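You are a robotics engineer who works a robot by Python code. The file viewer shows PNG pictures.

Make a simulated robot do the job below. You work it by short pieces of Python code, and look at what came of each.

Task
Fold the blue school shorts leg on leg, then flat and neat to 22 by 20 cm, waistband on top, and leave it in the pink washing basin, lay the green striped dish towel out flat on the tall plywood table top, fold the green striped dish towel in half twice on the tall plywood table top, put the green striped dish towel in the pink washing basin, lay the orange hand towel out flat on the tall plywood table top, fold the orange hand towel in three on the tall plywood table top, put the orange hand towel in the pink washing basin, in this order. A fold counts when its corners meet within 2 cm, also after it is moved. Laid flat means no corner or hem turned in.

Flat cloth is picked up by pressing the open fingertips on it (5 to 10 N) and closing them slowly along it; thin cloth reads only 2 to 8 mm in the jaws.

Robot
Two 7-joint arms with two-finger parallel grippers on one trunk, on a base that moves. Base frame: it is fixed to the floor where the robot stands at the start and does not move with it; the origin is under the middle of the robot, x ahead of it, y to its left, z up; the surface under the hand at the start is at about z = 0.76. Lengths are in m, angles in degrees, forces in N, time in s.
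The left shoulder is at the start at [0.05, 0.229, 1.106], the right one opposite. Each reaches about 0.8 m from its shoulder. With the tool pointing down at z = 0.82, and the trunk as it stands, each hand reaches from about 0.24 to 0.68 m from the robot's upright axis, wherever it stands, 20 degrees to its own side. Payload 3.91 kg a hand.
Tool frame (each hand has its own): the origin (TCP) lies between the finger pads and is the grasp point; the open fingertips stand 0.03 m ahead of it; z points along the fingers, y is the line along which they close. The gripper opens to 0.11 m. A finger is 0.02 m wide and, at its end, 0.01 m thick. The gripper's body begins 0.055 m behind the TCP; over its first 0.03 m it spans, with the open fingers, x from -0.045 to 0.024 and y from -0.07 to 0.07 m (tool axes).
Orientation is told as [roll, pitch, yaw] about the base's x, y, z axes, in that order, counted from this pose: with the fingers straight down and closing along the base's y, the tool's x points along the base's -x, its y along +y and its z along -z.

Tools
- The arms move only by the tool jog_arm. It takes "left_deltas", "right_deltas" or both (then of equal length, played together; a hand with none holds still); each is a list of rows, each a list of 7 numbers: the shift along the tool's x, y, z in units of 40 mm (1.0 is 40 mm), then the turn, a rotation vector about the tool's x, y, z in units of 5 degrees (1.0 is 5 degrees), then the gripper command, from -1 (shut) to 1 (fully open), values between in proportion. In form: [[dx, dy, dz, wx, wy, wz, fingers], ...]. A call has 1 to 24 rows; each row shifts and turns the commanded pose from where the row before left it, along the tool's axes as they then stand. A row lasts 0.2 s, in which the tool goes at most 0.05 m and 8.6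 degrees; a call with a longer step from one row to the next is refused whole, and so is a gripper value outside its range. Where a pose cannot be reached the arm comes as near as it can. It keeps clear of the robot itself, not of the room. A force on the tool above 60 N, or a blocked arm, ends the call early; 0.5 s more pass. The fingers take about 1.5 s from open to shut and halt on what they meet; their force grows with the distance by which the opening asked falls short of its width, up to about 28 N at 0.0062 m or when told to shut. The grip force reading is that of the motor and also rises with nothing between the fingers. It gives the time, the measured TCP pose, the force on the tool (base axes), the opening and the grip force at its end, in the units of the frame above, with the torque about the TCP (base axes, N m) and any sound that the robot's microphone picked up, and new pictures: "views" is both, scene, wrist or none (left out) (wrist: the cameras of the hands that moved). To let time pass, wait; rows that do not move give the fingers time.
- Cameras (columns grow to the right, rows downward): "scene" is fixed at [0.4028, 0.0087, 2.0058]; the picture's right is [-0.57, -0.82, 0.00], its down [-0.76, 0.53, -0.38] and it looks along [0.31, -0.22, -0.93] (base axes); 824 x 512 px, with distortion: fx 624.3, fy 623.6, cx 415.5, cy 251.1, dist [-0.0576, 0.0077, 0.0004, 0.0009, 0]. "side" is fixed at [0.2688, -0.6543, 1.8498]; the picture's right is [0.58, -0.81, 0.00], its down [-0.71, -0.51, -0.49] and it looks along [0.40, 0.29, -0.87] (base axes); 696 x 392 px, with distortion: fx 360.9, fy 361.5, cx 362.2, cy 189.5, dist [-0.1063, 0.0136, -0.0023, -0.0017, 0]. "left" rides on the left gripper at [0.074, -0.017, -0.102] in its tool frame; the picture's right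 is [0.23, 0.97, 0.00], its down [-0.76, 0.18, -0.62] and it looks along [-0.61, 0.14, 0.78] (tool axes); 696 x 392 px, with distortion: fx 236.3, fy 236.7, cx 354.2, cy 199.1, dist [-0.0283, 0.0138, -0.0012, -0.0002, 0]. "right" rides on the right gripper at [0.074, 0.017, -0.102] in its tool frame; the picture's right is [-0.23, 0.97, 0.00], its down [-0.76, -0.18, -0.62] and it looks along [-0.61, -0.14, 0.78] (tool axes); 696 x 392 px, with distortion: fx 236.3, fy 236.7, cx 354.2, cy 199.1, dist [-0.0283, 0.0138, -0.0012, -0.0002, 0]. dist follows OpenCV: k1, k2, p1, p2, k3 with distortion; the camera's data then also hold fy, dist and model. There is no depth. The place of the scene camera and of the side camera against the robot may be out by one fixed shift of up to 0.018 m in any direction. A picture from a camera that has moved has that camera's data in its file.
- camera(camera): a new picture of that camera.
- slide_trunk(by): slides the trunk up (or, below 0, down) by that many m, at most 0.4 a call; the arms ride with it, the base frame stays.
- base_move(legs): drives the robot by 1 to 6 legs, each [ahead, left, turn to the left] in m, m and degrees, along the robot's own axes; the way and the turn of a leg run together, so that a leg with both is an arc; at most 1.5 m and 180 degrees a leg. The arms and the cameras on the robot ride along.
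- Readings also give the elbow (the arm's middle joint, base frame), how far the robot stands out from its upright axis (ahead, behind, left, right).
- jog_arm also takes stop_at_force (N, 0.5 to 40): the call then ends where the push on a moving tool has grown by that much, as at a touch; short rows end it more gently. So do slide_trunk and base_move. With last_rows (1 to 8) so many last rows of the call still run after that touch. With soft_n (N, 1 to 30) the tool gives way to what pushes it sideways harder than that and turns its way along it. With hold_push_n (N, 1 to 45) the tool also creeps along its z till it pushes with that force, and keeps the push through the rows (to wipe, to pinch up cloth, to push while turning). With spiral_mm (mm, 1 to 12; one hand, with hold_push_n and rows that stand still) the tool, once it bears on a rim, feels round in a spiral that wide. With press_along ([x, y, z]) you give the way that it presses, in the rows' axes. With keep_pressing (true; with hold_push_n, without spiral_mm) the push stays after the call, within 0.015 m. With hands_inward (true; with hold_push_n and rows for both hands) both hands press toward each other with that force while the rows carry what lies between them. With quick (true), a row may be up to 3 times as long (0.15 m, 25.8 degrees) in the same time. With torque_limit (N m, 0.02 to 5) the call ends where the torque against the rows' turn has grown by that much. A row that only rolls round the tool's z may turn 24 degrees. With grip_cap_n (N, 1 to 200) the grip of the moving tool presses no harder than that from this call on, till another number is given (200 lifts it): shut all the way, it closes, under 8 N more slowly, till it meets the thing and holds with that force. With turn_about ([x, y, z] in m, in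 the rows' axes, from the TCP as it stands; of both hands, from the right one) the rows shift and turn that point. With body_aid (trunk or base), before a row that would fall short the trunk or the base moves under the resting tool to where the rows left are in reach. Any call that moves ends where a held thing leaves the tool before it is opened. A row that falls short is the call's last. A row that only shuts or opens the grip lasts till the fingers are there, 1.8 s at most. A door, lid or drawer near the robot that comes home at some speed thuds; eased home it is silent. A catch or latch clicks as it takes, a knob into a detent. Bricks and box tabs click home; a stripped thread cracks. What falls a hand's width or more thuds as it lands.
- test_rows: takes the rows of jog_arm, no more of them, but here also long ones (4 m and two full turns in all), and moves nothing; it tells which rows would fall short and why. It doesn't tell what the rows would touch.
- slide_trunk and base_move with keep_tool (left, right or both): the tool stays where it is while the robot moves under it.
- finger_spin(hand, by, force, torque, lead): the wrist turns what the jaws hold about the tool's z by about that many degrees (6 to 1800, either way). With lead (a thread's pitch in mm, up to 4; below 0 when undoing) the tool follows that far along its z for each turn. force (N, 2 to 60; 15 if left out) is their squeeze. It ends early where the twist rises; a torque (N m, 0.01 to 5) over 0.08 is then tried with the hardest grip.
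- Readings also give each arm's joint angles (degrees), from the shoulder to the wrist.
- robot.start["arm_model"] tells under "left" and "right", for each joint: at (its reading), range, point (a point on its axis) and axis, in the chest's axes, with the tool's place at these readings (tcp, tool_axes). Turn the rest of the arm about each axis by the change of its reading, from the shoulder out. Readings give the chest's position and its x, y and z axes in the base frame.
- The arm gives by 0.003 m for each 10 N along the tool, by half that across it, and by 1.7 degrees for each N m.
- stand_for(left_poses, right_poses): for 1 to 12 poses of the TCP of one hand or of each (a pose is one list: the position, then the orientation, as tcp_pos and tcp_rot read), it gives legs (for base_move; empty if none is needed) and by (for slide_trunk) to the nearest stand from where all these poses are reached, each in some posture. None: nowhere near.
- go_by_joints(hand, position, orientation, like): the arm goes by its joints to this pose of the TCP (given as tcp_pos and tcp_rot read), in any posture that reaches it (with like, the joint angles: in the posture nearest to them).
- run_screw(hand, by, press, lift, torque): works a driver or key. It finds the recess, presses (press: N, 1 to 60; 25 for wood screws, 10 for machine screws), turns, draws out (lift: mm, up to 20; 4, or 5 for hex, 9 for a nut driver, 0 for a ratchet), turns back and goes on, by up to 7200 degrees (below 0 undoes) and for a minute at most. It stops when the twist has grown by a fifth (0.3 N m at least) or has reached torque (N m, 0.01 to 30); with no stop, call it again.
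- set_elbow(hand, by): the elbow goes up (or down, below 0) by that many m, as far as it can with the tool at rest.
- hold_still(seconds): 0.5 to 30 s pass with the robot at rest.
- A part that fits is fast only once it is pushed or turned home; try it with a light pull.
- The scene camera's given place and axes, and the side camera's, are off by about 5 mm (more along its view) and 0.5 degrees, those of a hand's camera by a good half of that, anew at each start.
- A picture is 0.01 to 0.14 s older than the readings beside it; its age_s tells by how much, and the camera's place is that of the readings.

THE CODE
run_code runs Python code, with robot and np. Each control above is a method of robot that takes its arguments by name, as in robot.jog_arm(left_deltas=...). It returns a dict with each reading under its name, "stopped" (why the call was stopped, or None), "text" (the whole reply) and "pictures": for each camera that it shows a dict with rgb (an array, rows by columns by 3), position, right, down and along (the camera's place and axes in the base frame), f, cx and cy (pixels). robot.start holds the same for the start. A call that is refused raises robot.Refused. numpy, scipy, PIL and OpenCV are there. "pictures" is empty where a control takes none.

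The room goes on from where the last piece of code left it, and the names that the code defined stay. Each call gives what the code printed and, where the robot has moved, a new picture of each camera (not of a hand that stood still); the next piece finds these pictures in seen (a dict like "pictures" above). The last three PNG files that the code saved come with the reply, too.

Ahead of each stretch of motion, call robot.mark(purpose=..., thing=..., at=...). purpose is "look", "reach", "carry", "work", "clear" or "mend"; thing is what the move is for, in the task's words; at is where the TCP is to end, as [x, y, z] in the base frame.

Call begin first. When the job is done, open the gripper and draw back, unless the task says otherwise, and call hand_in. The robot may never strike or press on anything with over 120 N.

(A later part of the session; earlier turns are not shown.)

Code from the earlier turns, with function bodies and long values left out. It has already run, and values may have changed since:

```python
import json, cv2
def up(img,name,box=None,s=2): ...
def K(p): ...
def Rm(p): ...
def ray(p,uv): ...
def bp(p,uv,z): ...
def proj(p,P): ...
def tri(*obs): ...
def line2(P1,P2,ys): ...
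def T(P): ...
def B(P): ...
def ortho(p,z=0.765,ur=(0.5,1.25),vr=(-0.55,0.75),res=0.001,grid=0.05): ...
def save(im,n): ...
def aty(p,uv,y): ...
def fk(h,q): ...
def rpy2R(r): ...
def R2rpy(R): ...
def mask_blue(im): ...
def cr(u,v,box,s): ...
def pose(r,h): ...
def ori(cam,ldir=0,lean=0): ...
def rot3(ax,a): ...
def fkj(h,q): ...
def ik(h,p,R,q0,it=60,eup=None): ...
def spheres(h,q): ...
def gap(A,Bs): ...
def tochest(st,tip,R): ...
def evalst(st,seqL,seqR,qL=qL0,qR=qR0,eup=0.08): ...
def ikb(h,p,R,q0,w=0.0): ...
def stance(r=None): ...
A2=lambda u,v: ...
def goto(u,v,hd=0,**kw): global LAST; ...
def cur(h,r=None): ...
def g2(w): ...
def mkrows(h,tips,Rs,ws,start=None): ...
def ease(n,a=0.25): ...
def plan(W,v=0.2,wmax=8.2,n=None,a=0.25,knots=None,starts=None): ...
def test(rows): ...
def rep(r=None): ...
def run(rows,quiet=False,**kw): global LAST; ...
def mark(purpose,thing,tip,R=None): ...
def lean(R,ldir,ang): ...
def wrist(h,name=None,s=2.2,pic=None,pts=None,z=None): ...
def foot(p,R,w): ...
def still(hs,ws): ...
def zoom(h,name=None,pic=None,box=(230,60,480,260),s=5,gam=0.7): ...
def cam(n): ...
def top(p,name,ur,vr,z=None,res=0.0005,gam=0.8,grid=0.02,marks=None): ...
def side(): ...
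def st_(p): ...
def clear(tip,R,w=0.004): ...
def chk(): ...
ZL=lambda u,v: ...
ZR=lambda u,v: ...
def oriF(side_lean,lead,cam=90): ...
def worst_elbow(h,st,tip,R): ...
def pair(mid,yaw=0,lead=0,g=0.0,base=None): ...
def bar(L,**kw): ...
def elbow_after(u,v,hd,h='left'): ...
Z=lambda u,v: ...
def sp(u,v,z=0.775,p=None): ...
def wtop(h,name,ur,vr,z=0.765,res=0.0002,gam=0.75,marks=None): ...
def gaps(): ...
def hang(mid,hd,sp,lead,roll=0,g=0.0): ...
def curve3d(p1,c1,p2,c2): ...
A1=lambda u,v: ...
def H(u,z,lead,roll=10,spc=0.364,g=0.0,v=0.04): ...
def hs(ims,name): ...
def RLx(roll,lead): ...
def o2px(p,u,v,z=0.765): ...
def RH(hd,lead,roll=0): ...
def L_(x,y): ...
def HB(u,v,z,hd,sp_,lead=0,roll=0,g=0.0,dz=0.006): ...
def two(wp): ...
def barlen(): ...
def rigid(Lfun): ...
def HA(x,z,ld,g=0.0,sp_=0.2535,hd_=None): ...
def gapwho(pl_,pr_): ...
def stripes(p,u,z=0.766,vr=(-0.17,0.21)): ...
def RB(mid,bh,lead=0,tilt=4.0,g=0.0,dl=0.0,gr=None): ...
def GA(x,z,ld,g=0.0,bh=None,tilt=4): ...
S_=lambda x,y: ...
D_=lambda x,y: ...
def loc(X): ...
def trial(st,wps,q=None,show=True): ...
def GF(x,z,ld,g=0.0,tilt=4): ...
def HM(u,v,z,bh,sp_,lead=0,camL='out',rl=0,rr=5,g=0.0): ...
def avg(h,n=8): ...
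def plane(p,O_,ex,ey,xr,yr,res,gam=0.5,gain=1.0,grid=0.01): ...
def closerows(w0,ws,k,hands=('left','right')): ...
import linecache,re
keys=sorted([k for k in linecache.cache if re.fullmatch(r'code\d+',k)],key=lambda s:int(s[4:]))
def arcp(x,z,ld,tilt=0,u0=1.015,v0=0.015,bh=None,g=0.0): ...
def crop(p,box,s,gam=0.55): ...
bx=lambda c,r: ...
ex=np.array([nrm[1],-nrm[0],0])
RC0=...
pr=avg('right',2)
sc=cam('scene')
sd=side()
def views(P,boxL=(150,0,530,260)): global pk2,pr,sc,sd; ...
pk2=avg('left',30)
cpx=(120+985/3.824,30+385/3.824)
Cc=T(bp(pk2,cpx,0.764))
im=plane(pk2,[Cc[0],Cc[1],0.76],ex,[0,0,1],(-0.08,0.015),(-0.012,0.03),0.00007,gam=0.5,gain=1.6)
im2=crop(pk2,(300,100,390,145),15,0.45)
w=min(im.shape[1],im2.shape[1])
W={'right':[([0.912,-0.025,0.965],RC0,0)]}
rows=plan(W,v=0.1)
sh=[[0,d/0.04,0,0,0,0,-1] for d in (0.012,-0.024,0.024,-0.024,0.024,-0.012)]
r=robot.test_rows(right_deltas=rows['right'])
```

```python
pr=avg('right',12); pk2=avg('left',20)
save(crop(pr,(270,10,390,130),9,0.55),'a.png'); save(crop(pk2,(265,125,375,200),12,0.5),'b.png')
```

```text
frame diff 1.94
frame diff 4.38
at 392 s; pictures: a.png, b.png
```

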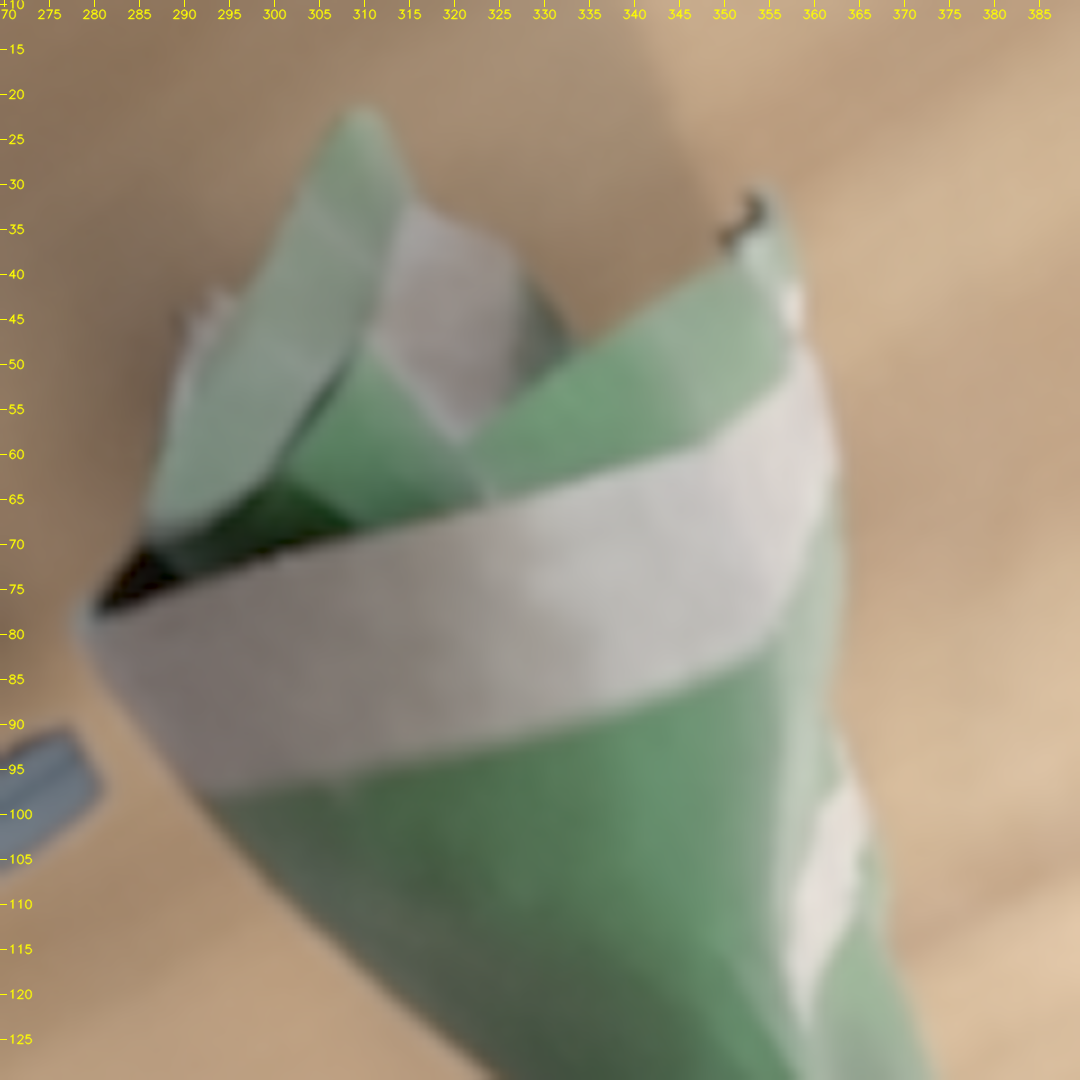

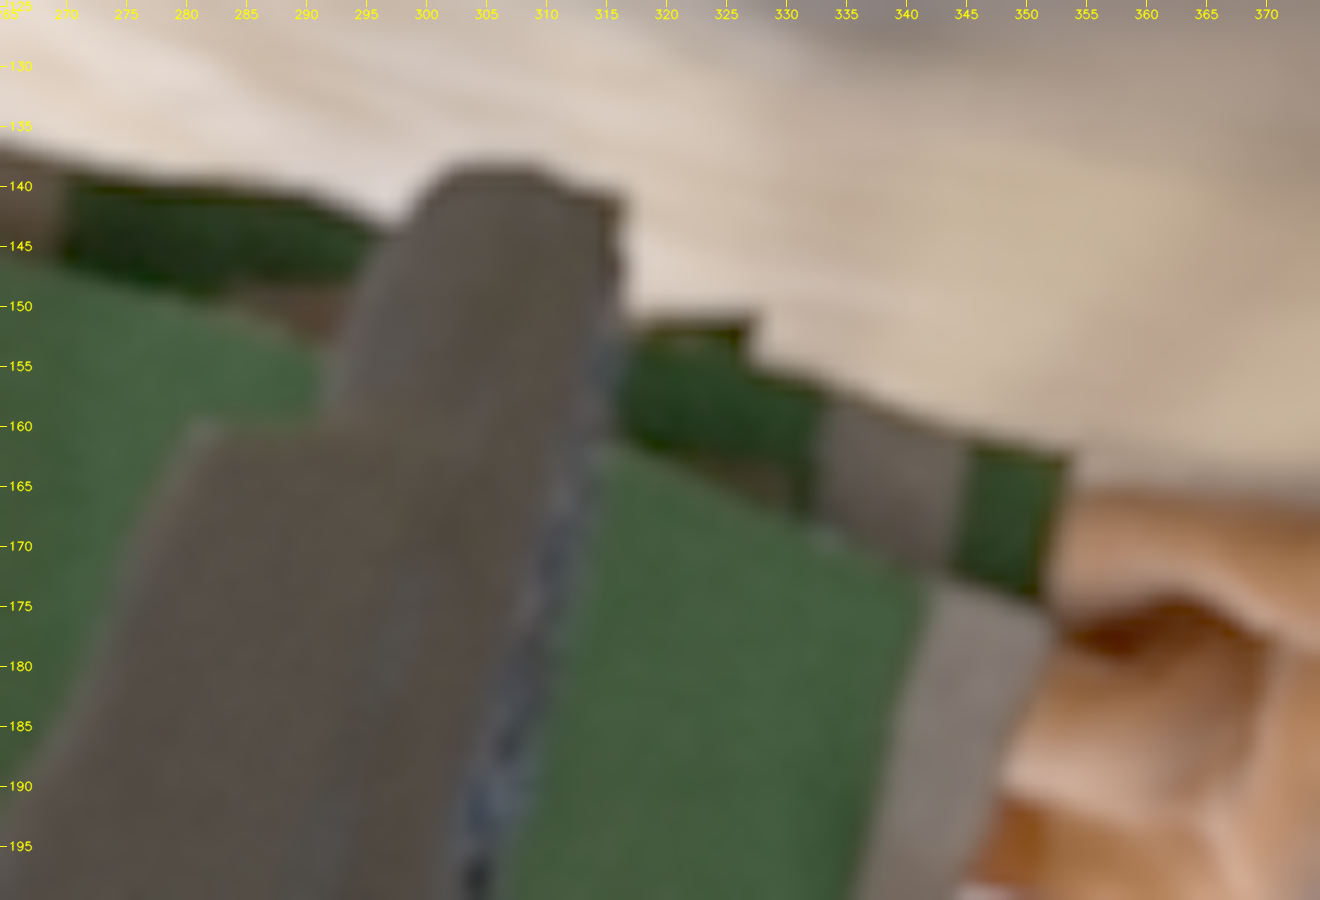

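```python
Lp={'R0':(352.5,175.5),'R1':(331,163.5),'L1':(354,162),'L0':(328,150.5)}
Rp=[(289,44),(294,41.5),(310,21),(353.5,31),(349.5,36.5)]
for k,a in Lp.items():
    for b in Rp:
        X,e=tri((pk2,a),(pr,b)); print(k,b,T(X).round(3),e)
print(T(pr['position']))
```

```text
R0 (289, 44) [0.988 0.01  0.81 ] [0.0015, 0.0015]
R0 (294, 41.5) [0.988 0.004 0.809] [0.0009, 0.0009]
R0 (310, 21) [ 0.992 -0.02   0.808] [0.0028, 0.0028]
R0 (353.5, 31) [ 0.98  -0.053  0.807] [0.0127, 0.0127]
R0 (349.5, 36.5) [ 0.978 -0.047  0.807] [0.0134, 0.0134]
R1 (289, 44) [0.979 0.011 0.804] [0.0111, 0.0111]
R1 (294, 41.5) [0.979 0.006 0.803] [0.0108, 0.0108]
R1 (310, 21) [ 0.981 -0.019  0.802] [0.0139, 0.0139]
R1 (353.5, 31) [ 0.967 -0.053  0.798] [0.0003, 0.0003]
R1 (349.5, 36.5) [ 0.966 -0.047  0.799] [0.0014, 0.0014]
L1 (289, 44) [0.988 0.012 0.799] [0.0023, 0.0023]
L1 (294, 41.5) [0.988 0.006 0.798] [0.0016, 0.0016]
L1 (310, 21) [ 0.992 -0.019  0.796] [0.0037, 0.0037]
L1 (353.5, 31) [ 0.979 -0.052  0.792] [0.0124, 0.0124]
L1 (349.5, 36.5) [ 0.977 -0.046  0.793] [0.0132, 0.0132]
L0 (289, 44) [0.977 0.014 0.795] [0.0134, 0.0134]
L0 (294, 41.5) [0.977 0.008 0.794] [0.0131, 0.0131]
L0 (310, 21) [ 0.979 -0.017  0.791] [0.0166, 0.0166]
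L0 (353.5, 31) [ 0.964 -0.053  0.785] [0.0023, 0.0023]
L0 (349.5, 36.5) [ 0.963 -0.047  0.786] [0.0011, 0.0011]
[ 0.9774 -0.0631  1.0981]
at 392 s; pictures: none, as the robot has not moved
```

```python
def RP(u,v,z,ld,hd=0,g=0.0): return ([u,v,z],lean(ori(hd),hd-90,ld),g)
wp=[RP(0.835,0.025,0.975,10,-8),RP(0.805,0.115,0.962,22,-2),RP(0.80,0.105,0.941,25),RP(0.80,0.04,0.934,26),RP(0.80,0.0,0.922,27),RP(0.80,-0.04,0.898,28),RP(0.80,-0.08,0.86,29),RP(0.80,-0.11,0.815,30),RP(0.80,-0.126,0.783,30)]
rowsA=plan({'right':wp[:2]},v=0.14); r=test(rowsA); gaps(); chk()
rows=plan({'right':wp},v=0.1); r=test(rows); gaps(); chk()
```

```text
8 rows: every row is in reach
gap min 0.11 ik err 0.0 end q [ 64.  15. -63.  37. -65.  71.  93.] [ 89.  12. -78.  92. -88.  80.  82.]
right body over table 0.255 to basin 0.222 top 1.239
34 rows: every row is in reach
gap min 0.11 ik err 0.0 end q [ 64.  15. -63.  37. -65.  71.  93.] [ 62.  55. -79. 106. -87.  60.  43.]
right body over table 0.062 to basin 0.22 top 1.239
at 392 s; pictures: scene, side
```

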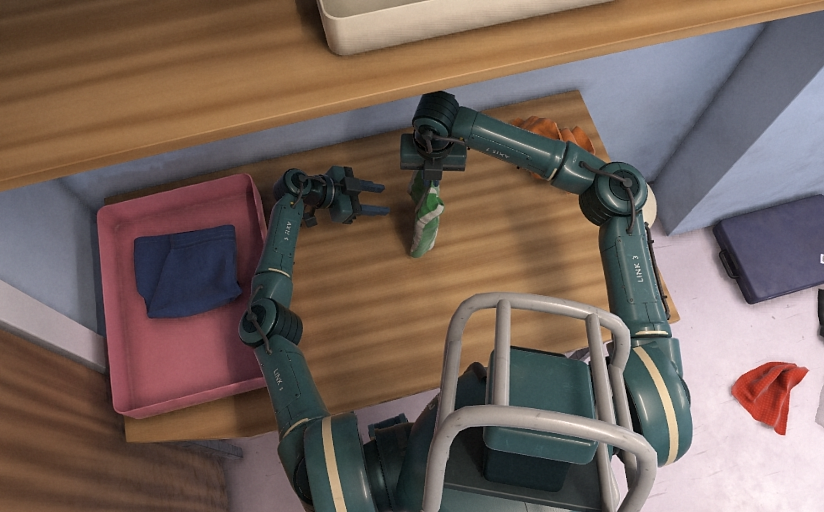

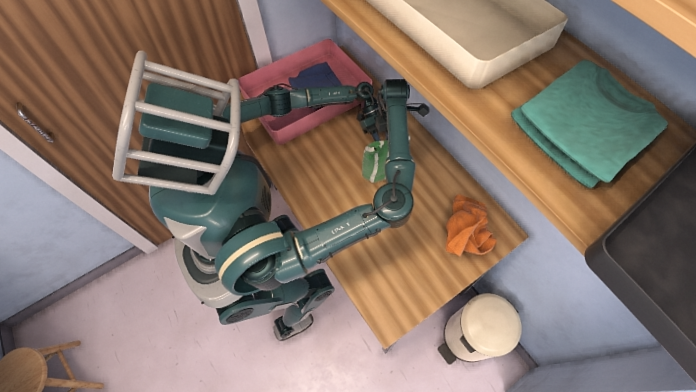

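```python
wp[0]=RP(0.828,0.0,0.975,10,-8)
rows=plan({'right':wp[:6]},v=0.11); r=test(rows)
mark('mend','green striped dish towel',wp[-1][0],wp[-1][1]); run(rows)
views([0.82,0.0,0.82],(20,0,360,210))
```

```text
25 rows: every row is in reach
left tip [0.9825 0.0529 0.8025] z [-0.02 -0.82 -0.58] x [ 0.02  0.58 -0.82] w 0.0445 gf 0.0 F [-0.9  0.1  0.4] q [64, 15, -63, 37, -65, 71, 93] elb [0.7  0.31 0.98]
right tip [ 0.8005 -0.0399  0.898 ] z [ 0.    0.47 -0.88] x [ 1. -0.  0.] w 0.0065 gf 23.8 F [ 1.2 -0.1  0.5] q [76, 43, -75, 110, -87, 73, 65] elb [ 0.66 -0.41  1.05]
stance [ 0.3739  0.0202 -0.0136  1.1062] t 397.9 stopped None
["right joints allow a turn about the tool's z of: [110.0, -230.0]"]
frame diff 2.11
frame diff 2.12
at 398 s; pictures: scene, right, side, a.png, b.png
```

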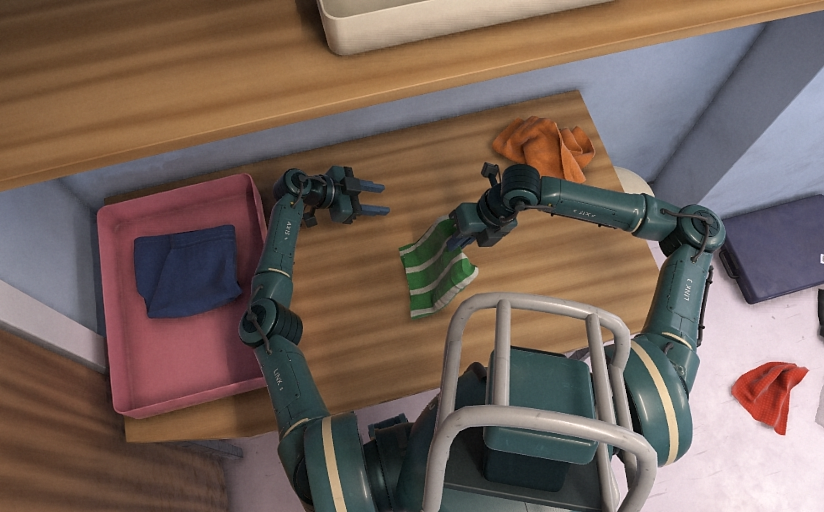

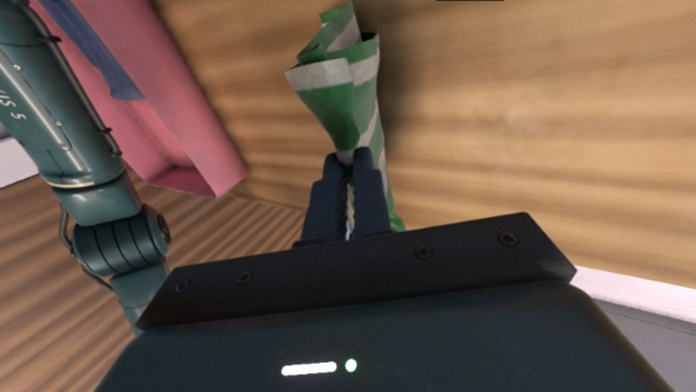

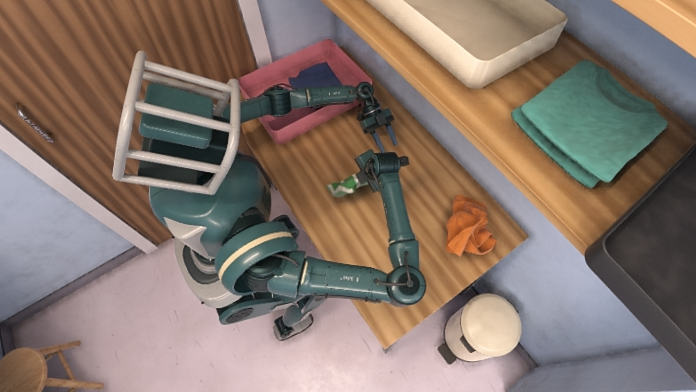

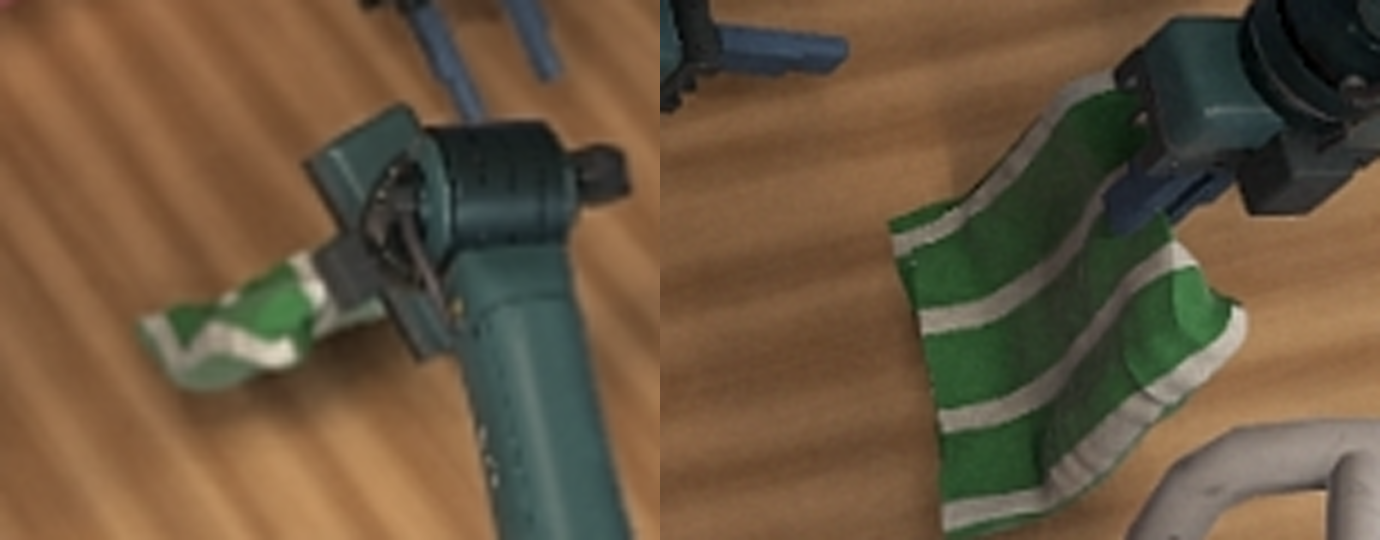

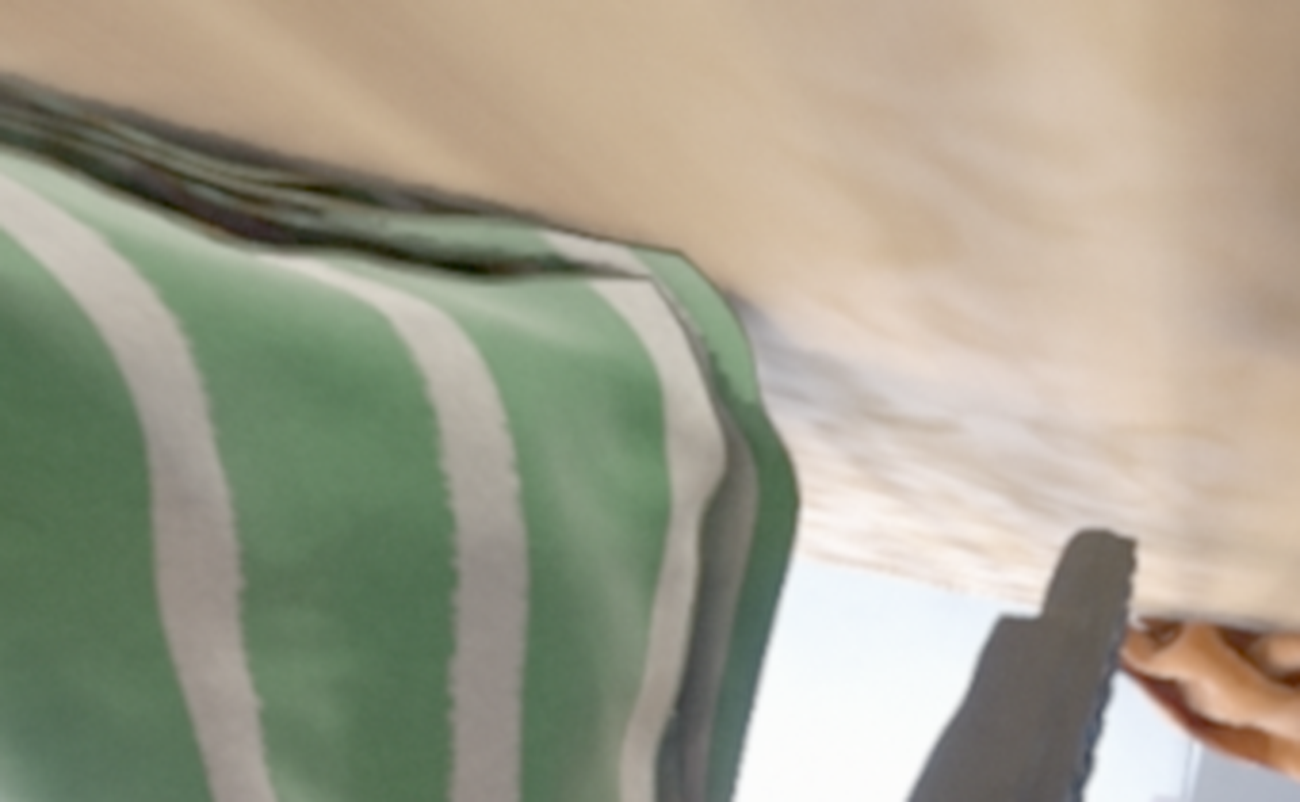

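```python
pr=avg('right',12); pk2=avg('left',30)
save(crop(pr,(280,0,410,120),9,0.5),'a.png'); save(crop(pk2,(60,25,240,110),7.5,0.42),'b.png')
```

```text
frame diff 8.04
frame diff 8.65
at 398 s; pictures: a.png, b.png
```

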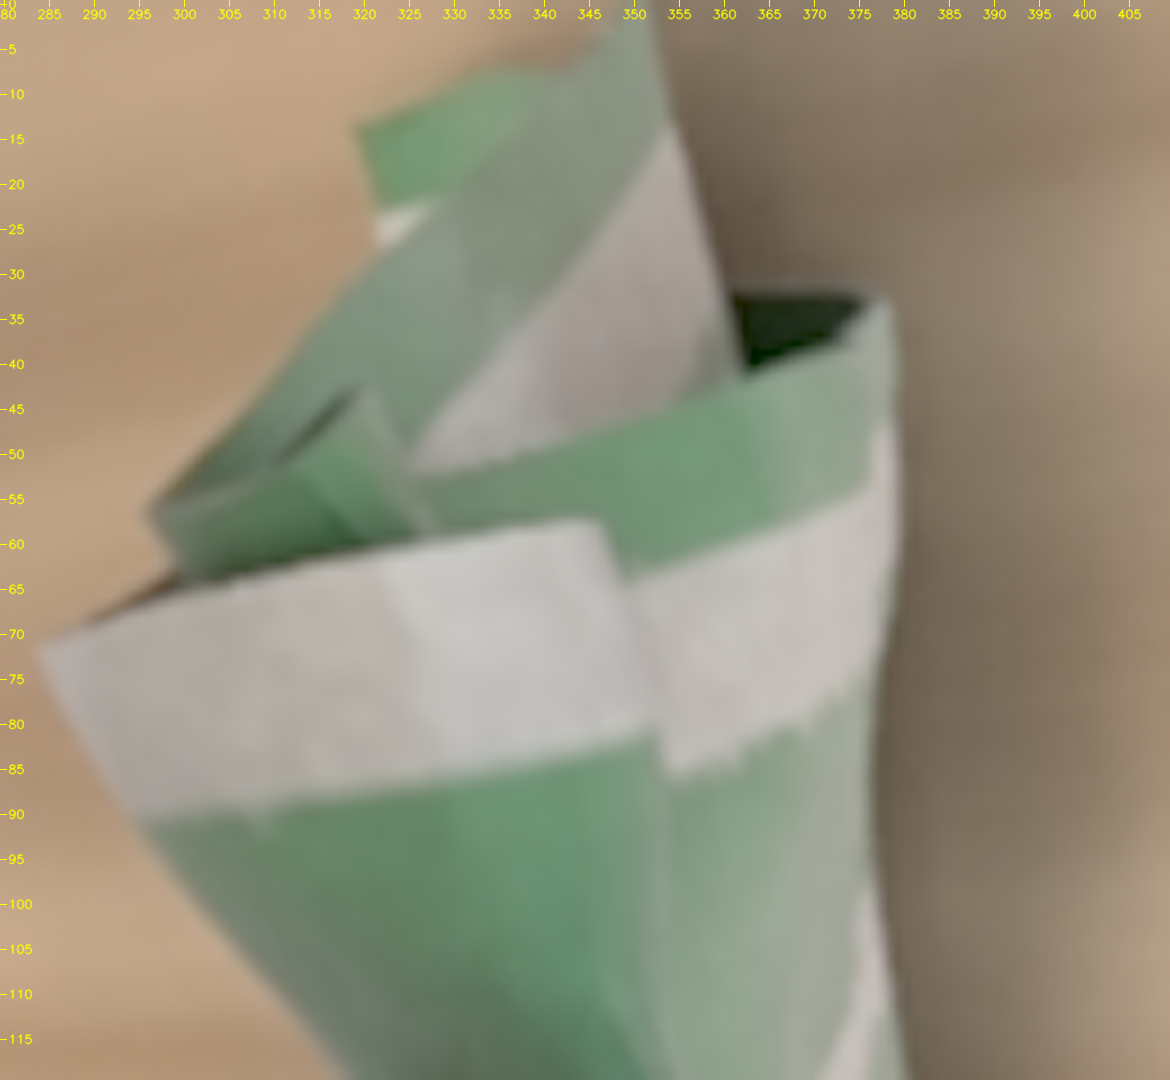

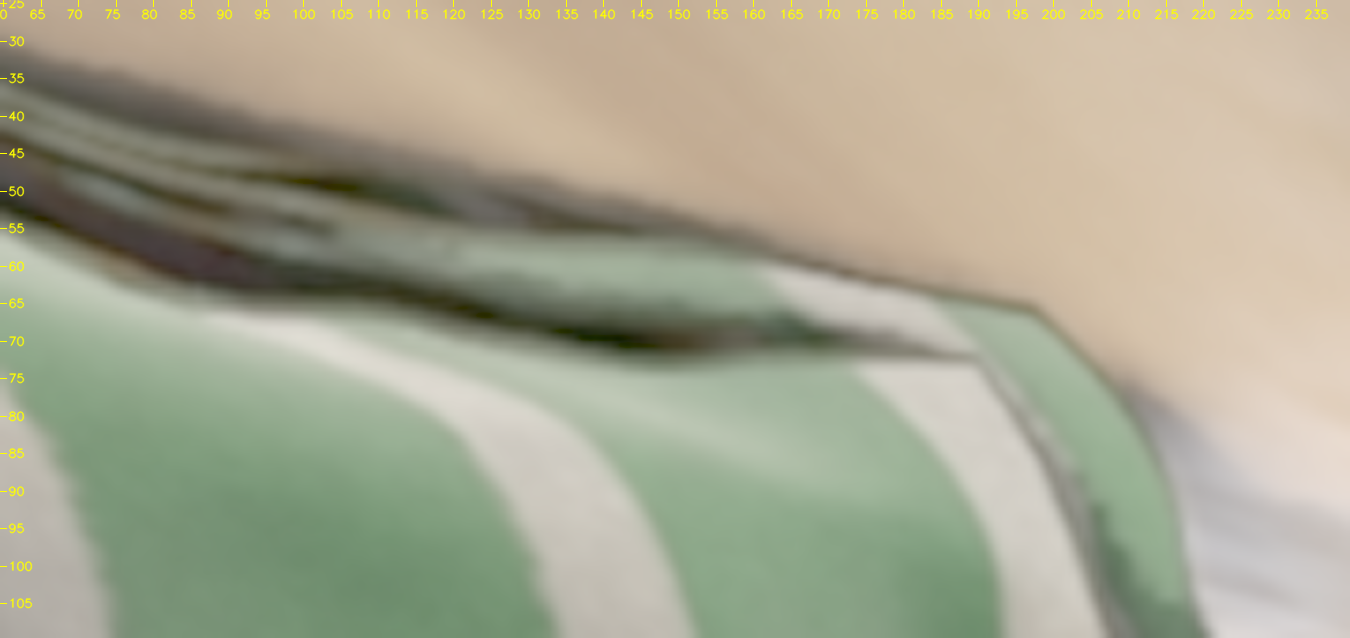

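```python
wp2=[RP(0.80,-0.08,0.86,29),RP(0.80,-0.11,0.815,30),RP(0.80,-0.126,0.781,30)]
rows=plan({'right':wp2},v=0.09); r=test(rows)
mark('mend','green striped dish towel',wp2[-1][0],wp2[-1][1]); run(rows)
views([0.80,-0.02,0.78],(20,0,360,210))
pk2=avg('left',30); save(crop(pk2,(70,35,250,120),7.5,0.42),'b.png')
```

```text
9 rows: every row is in reach
left tip [0.9825 0.0529 0.8025] z [-0.02 -0.82 -0.58] x [ 0.02  0.58 -0.82] w 0.0445 gf 0.0 F [-0.6 -0.   0.5] q [64, 15, -63, 37, -65, 71, 93] elb [0.7  0.31 0.98]
right tip [ 0.7995 -0.1257  0.7809] z [-0.    0.5  -0.87] x [ 1. -0. -0.] w 0.0065 gf 24.0 F [ 1.  -0.1  1. ] q [62, 55, -79, 106, -88, 60, 44] elb [ 0.6  -0.45  1.02]
stance [ 0.3739  0.0202 -0.0136  1.1062] t 400.2 stopped None
["right joints allow a turn about the tool's z of: [130.0, -210.0]"]
frame diff 1.37
frame diff 10.35
frame diff 3.44
at 400 s; pictures: scene, right, side, a.png, b.png
```

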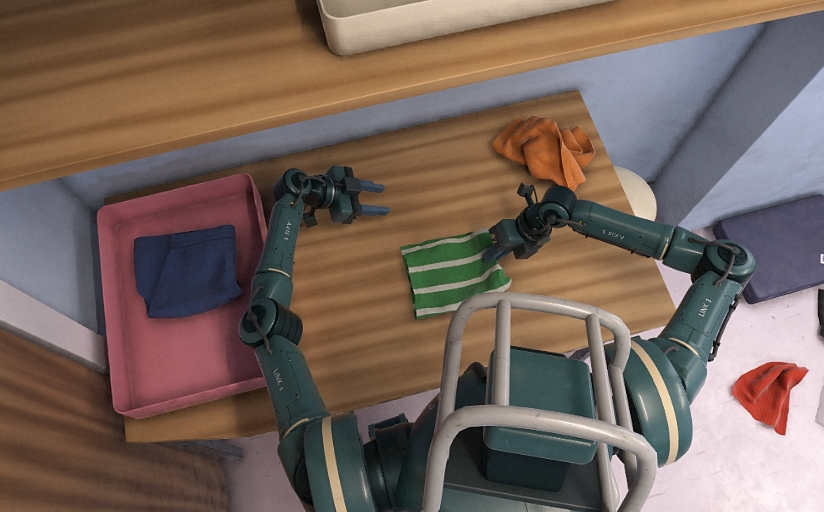

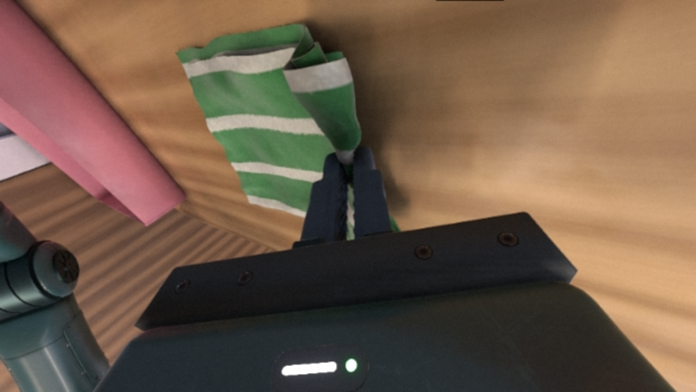

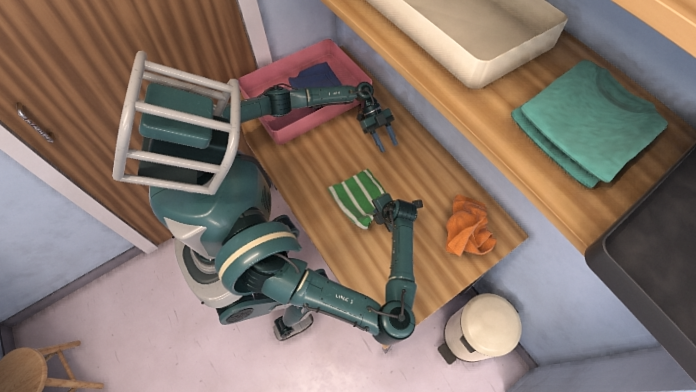

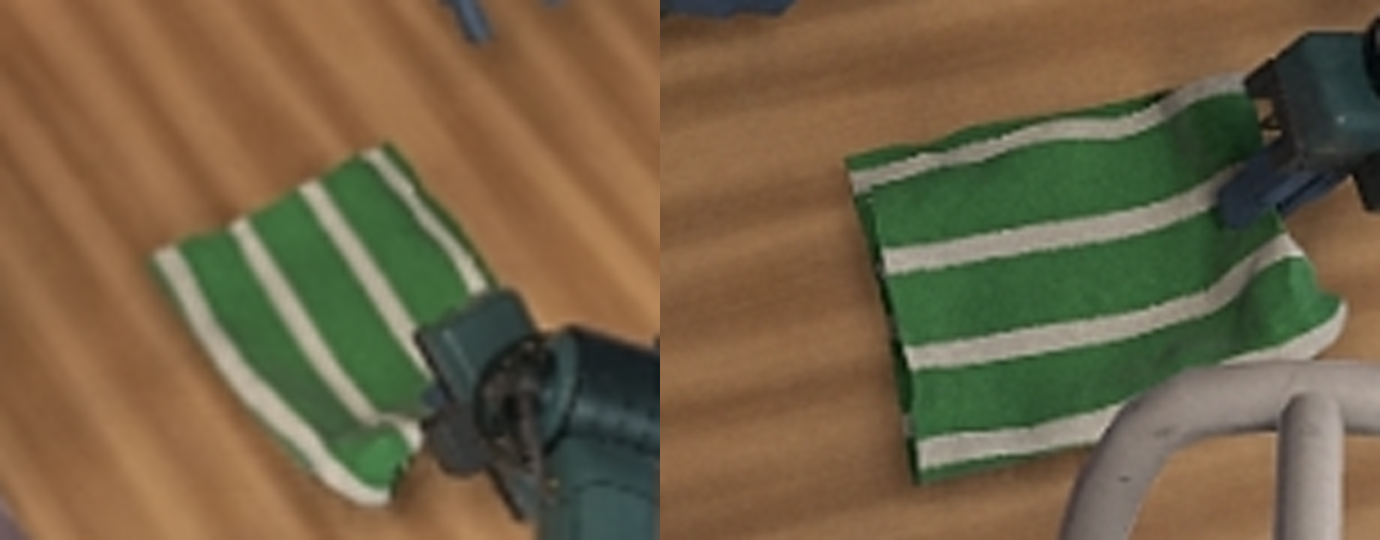

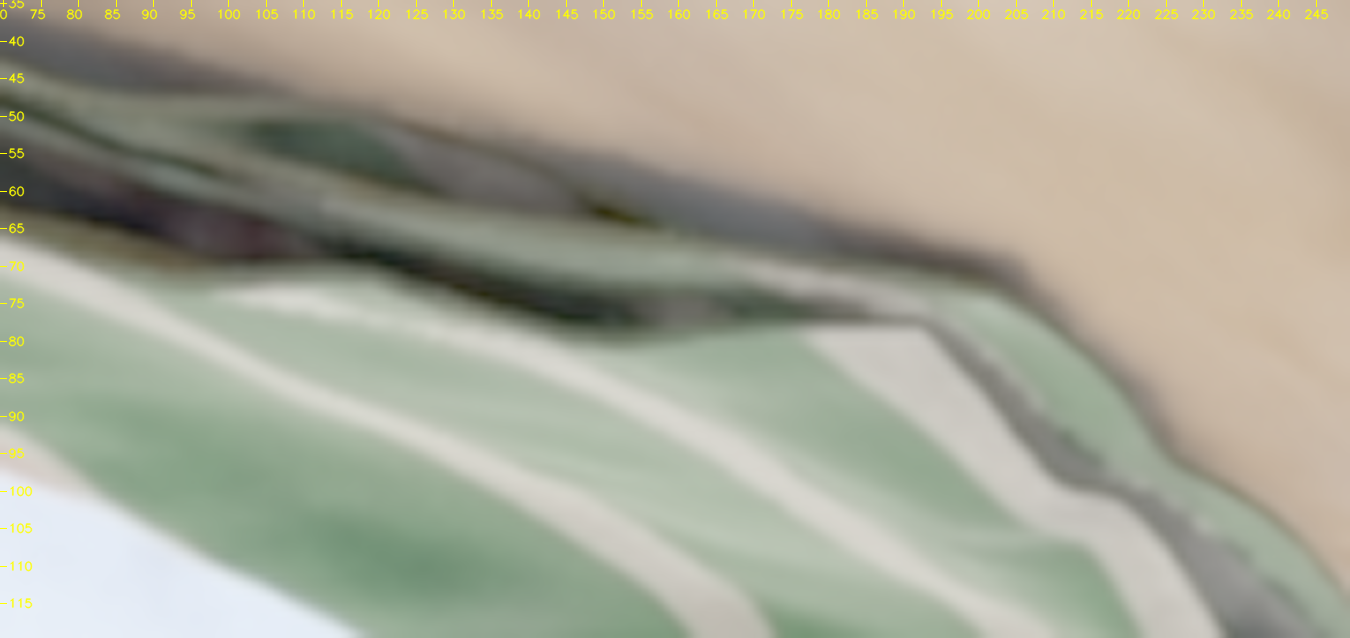

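```python
Cc=T(bp(pk2,(204,73),0.766)); print(Cc)
im=plane(pk2,[Cc[0],Cc[1],0.76],[np.cos(np.radians(-5)),np.sin(np.radians(-5)),0],[0,0,1],(-0.08,0.015),(-0.012,0.03),0.00007,gam=0.45,gain=1.5); save(im,'a.png')
pr=avg('right',8); save(crop(pr,(170,10,390,170),6,0.55),'b.png')
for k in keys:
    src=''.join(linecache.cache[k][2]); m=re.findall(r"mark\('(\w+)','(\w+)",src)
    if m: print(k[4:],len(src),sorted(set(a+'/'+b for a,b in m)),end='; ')
```

```text
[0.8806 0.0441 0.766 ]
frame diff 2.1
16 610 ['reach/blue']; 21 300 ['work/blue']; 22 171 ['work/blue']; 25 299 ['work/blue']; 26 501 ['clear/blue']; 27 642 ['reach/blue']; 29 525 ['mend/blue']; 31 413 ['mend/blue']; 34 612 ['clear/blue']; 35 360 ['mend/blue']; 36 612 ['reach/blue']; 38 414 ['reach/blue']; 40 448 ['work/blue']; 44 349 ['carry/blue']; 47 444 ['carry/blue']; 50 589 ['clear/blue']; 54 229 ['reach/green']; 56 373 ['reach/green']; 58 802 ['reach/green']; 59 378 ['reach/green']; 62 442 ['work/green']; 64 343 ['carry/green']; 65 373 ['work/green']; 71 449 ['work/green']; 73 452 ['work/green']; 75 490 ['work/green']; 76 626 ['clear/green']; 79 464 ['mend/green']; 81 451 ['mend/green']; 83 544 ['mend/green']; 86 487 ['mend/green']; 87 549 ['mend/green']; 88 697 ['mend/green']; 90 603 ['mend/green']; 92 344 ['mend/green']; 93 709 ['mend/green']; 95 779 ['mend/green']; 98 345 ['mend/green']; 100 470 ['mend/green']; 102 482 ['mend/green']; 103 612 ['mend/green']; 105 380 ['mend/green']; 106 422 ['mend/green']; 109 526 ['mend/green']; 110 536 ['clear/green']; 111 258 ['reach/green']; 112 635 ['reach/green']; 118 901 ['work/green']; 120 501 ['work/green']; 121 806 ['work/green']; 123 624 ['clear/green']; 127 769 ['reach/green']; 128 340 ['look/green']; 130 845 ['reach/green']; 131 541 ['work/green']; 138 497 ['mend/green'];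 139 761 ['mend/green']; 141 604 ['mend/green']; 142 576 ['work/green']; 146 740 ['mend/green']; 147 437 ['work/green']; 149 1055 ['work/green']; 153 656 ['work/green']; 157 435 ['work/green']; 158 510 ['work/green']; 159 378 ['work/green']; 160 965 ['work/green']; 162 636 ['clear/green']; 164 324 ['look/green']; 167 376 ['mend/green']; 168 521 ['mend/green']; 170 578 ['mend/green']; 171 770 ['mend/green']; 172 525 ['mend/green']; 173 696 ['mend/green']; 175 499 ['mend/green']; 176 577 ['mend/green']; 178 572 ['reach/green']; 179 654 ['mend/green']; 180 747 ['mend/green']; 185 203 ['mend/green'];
at 400 s; pictures: a.png, b.png
```

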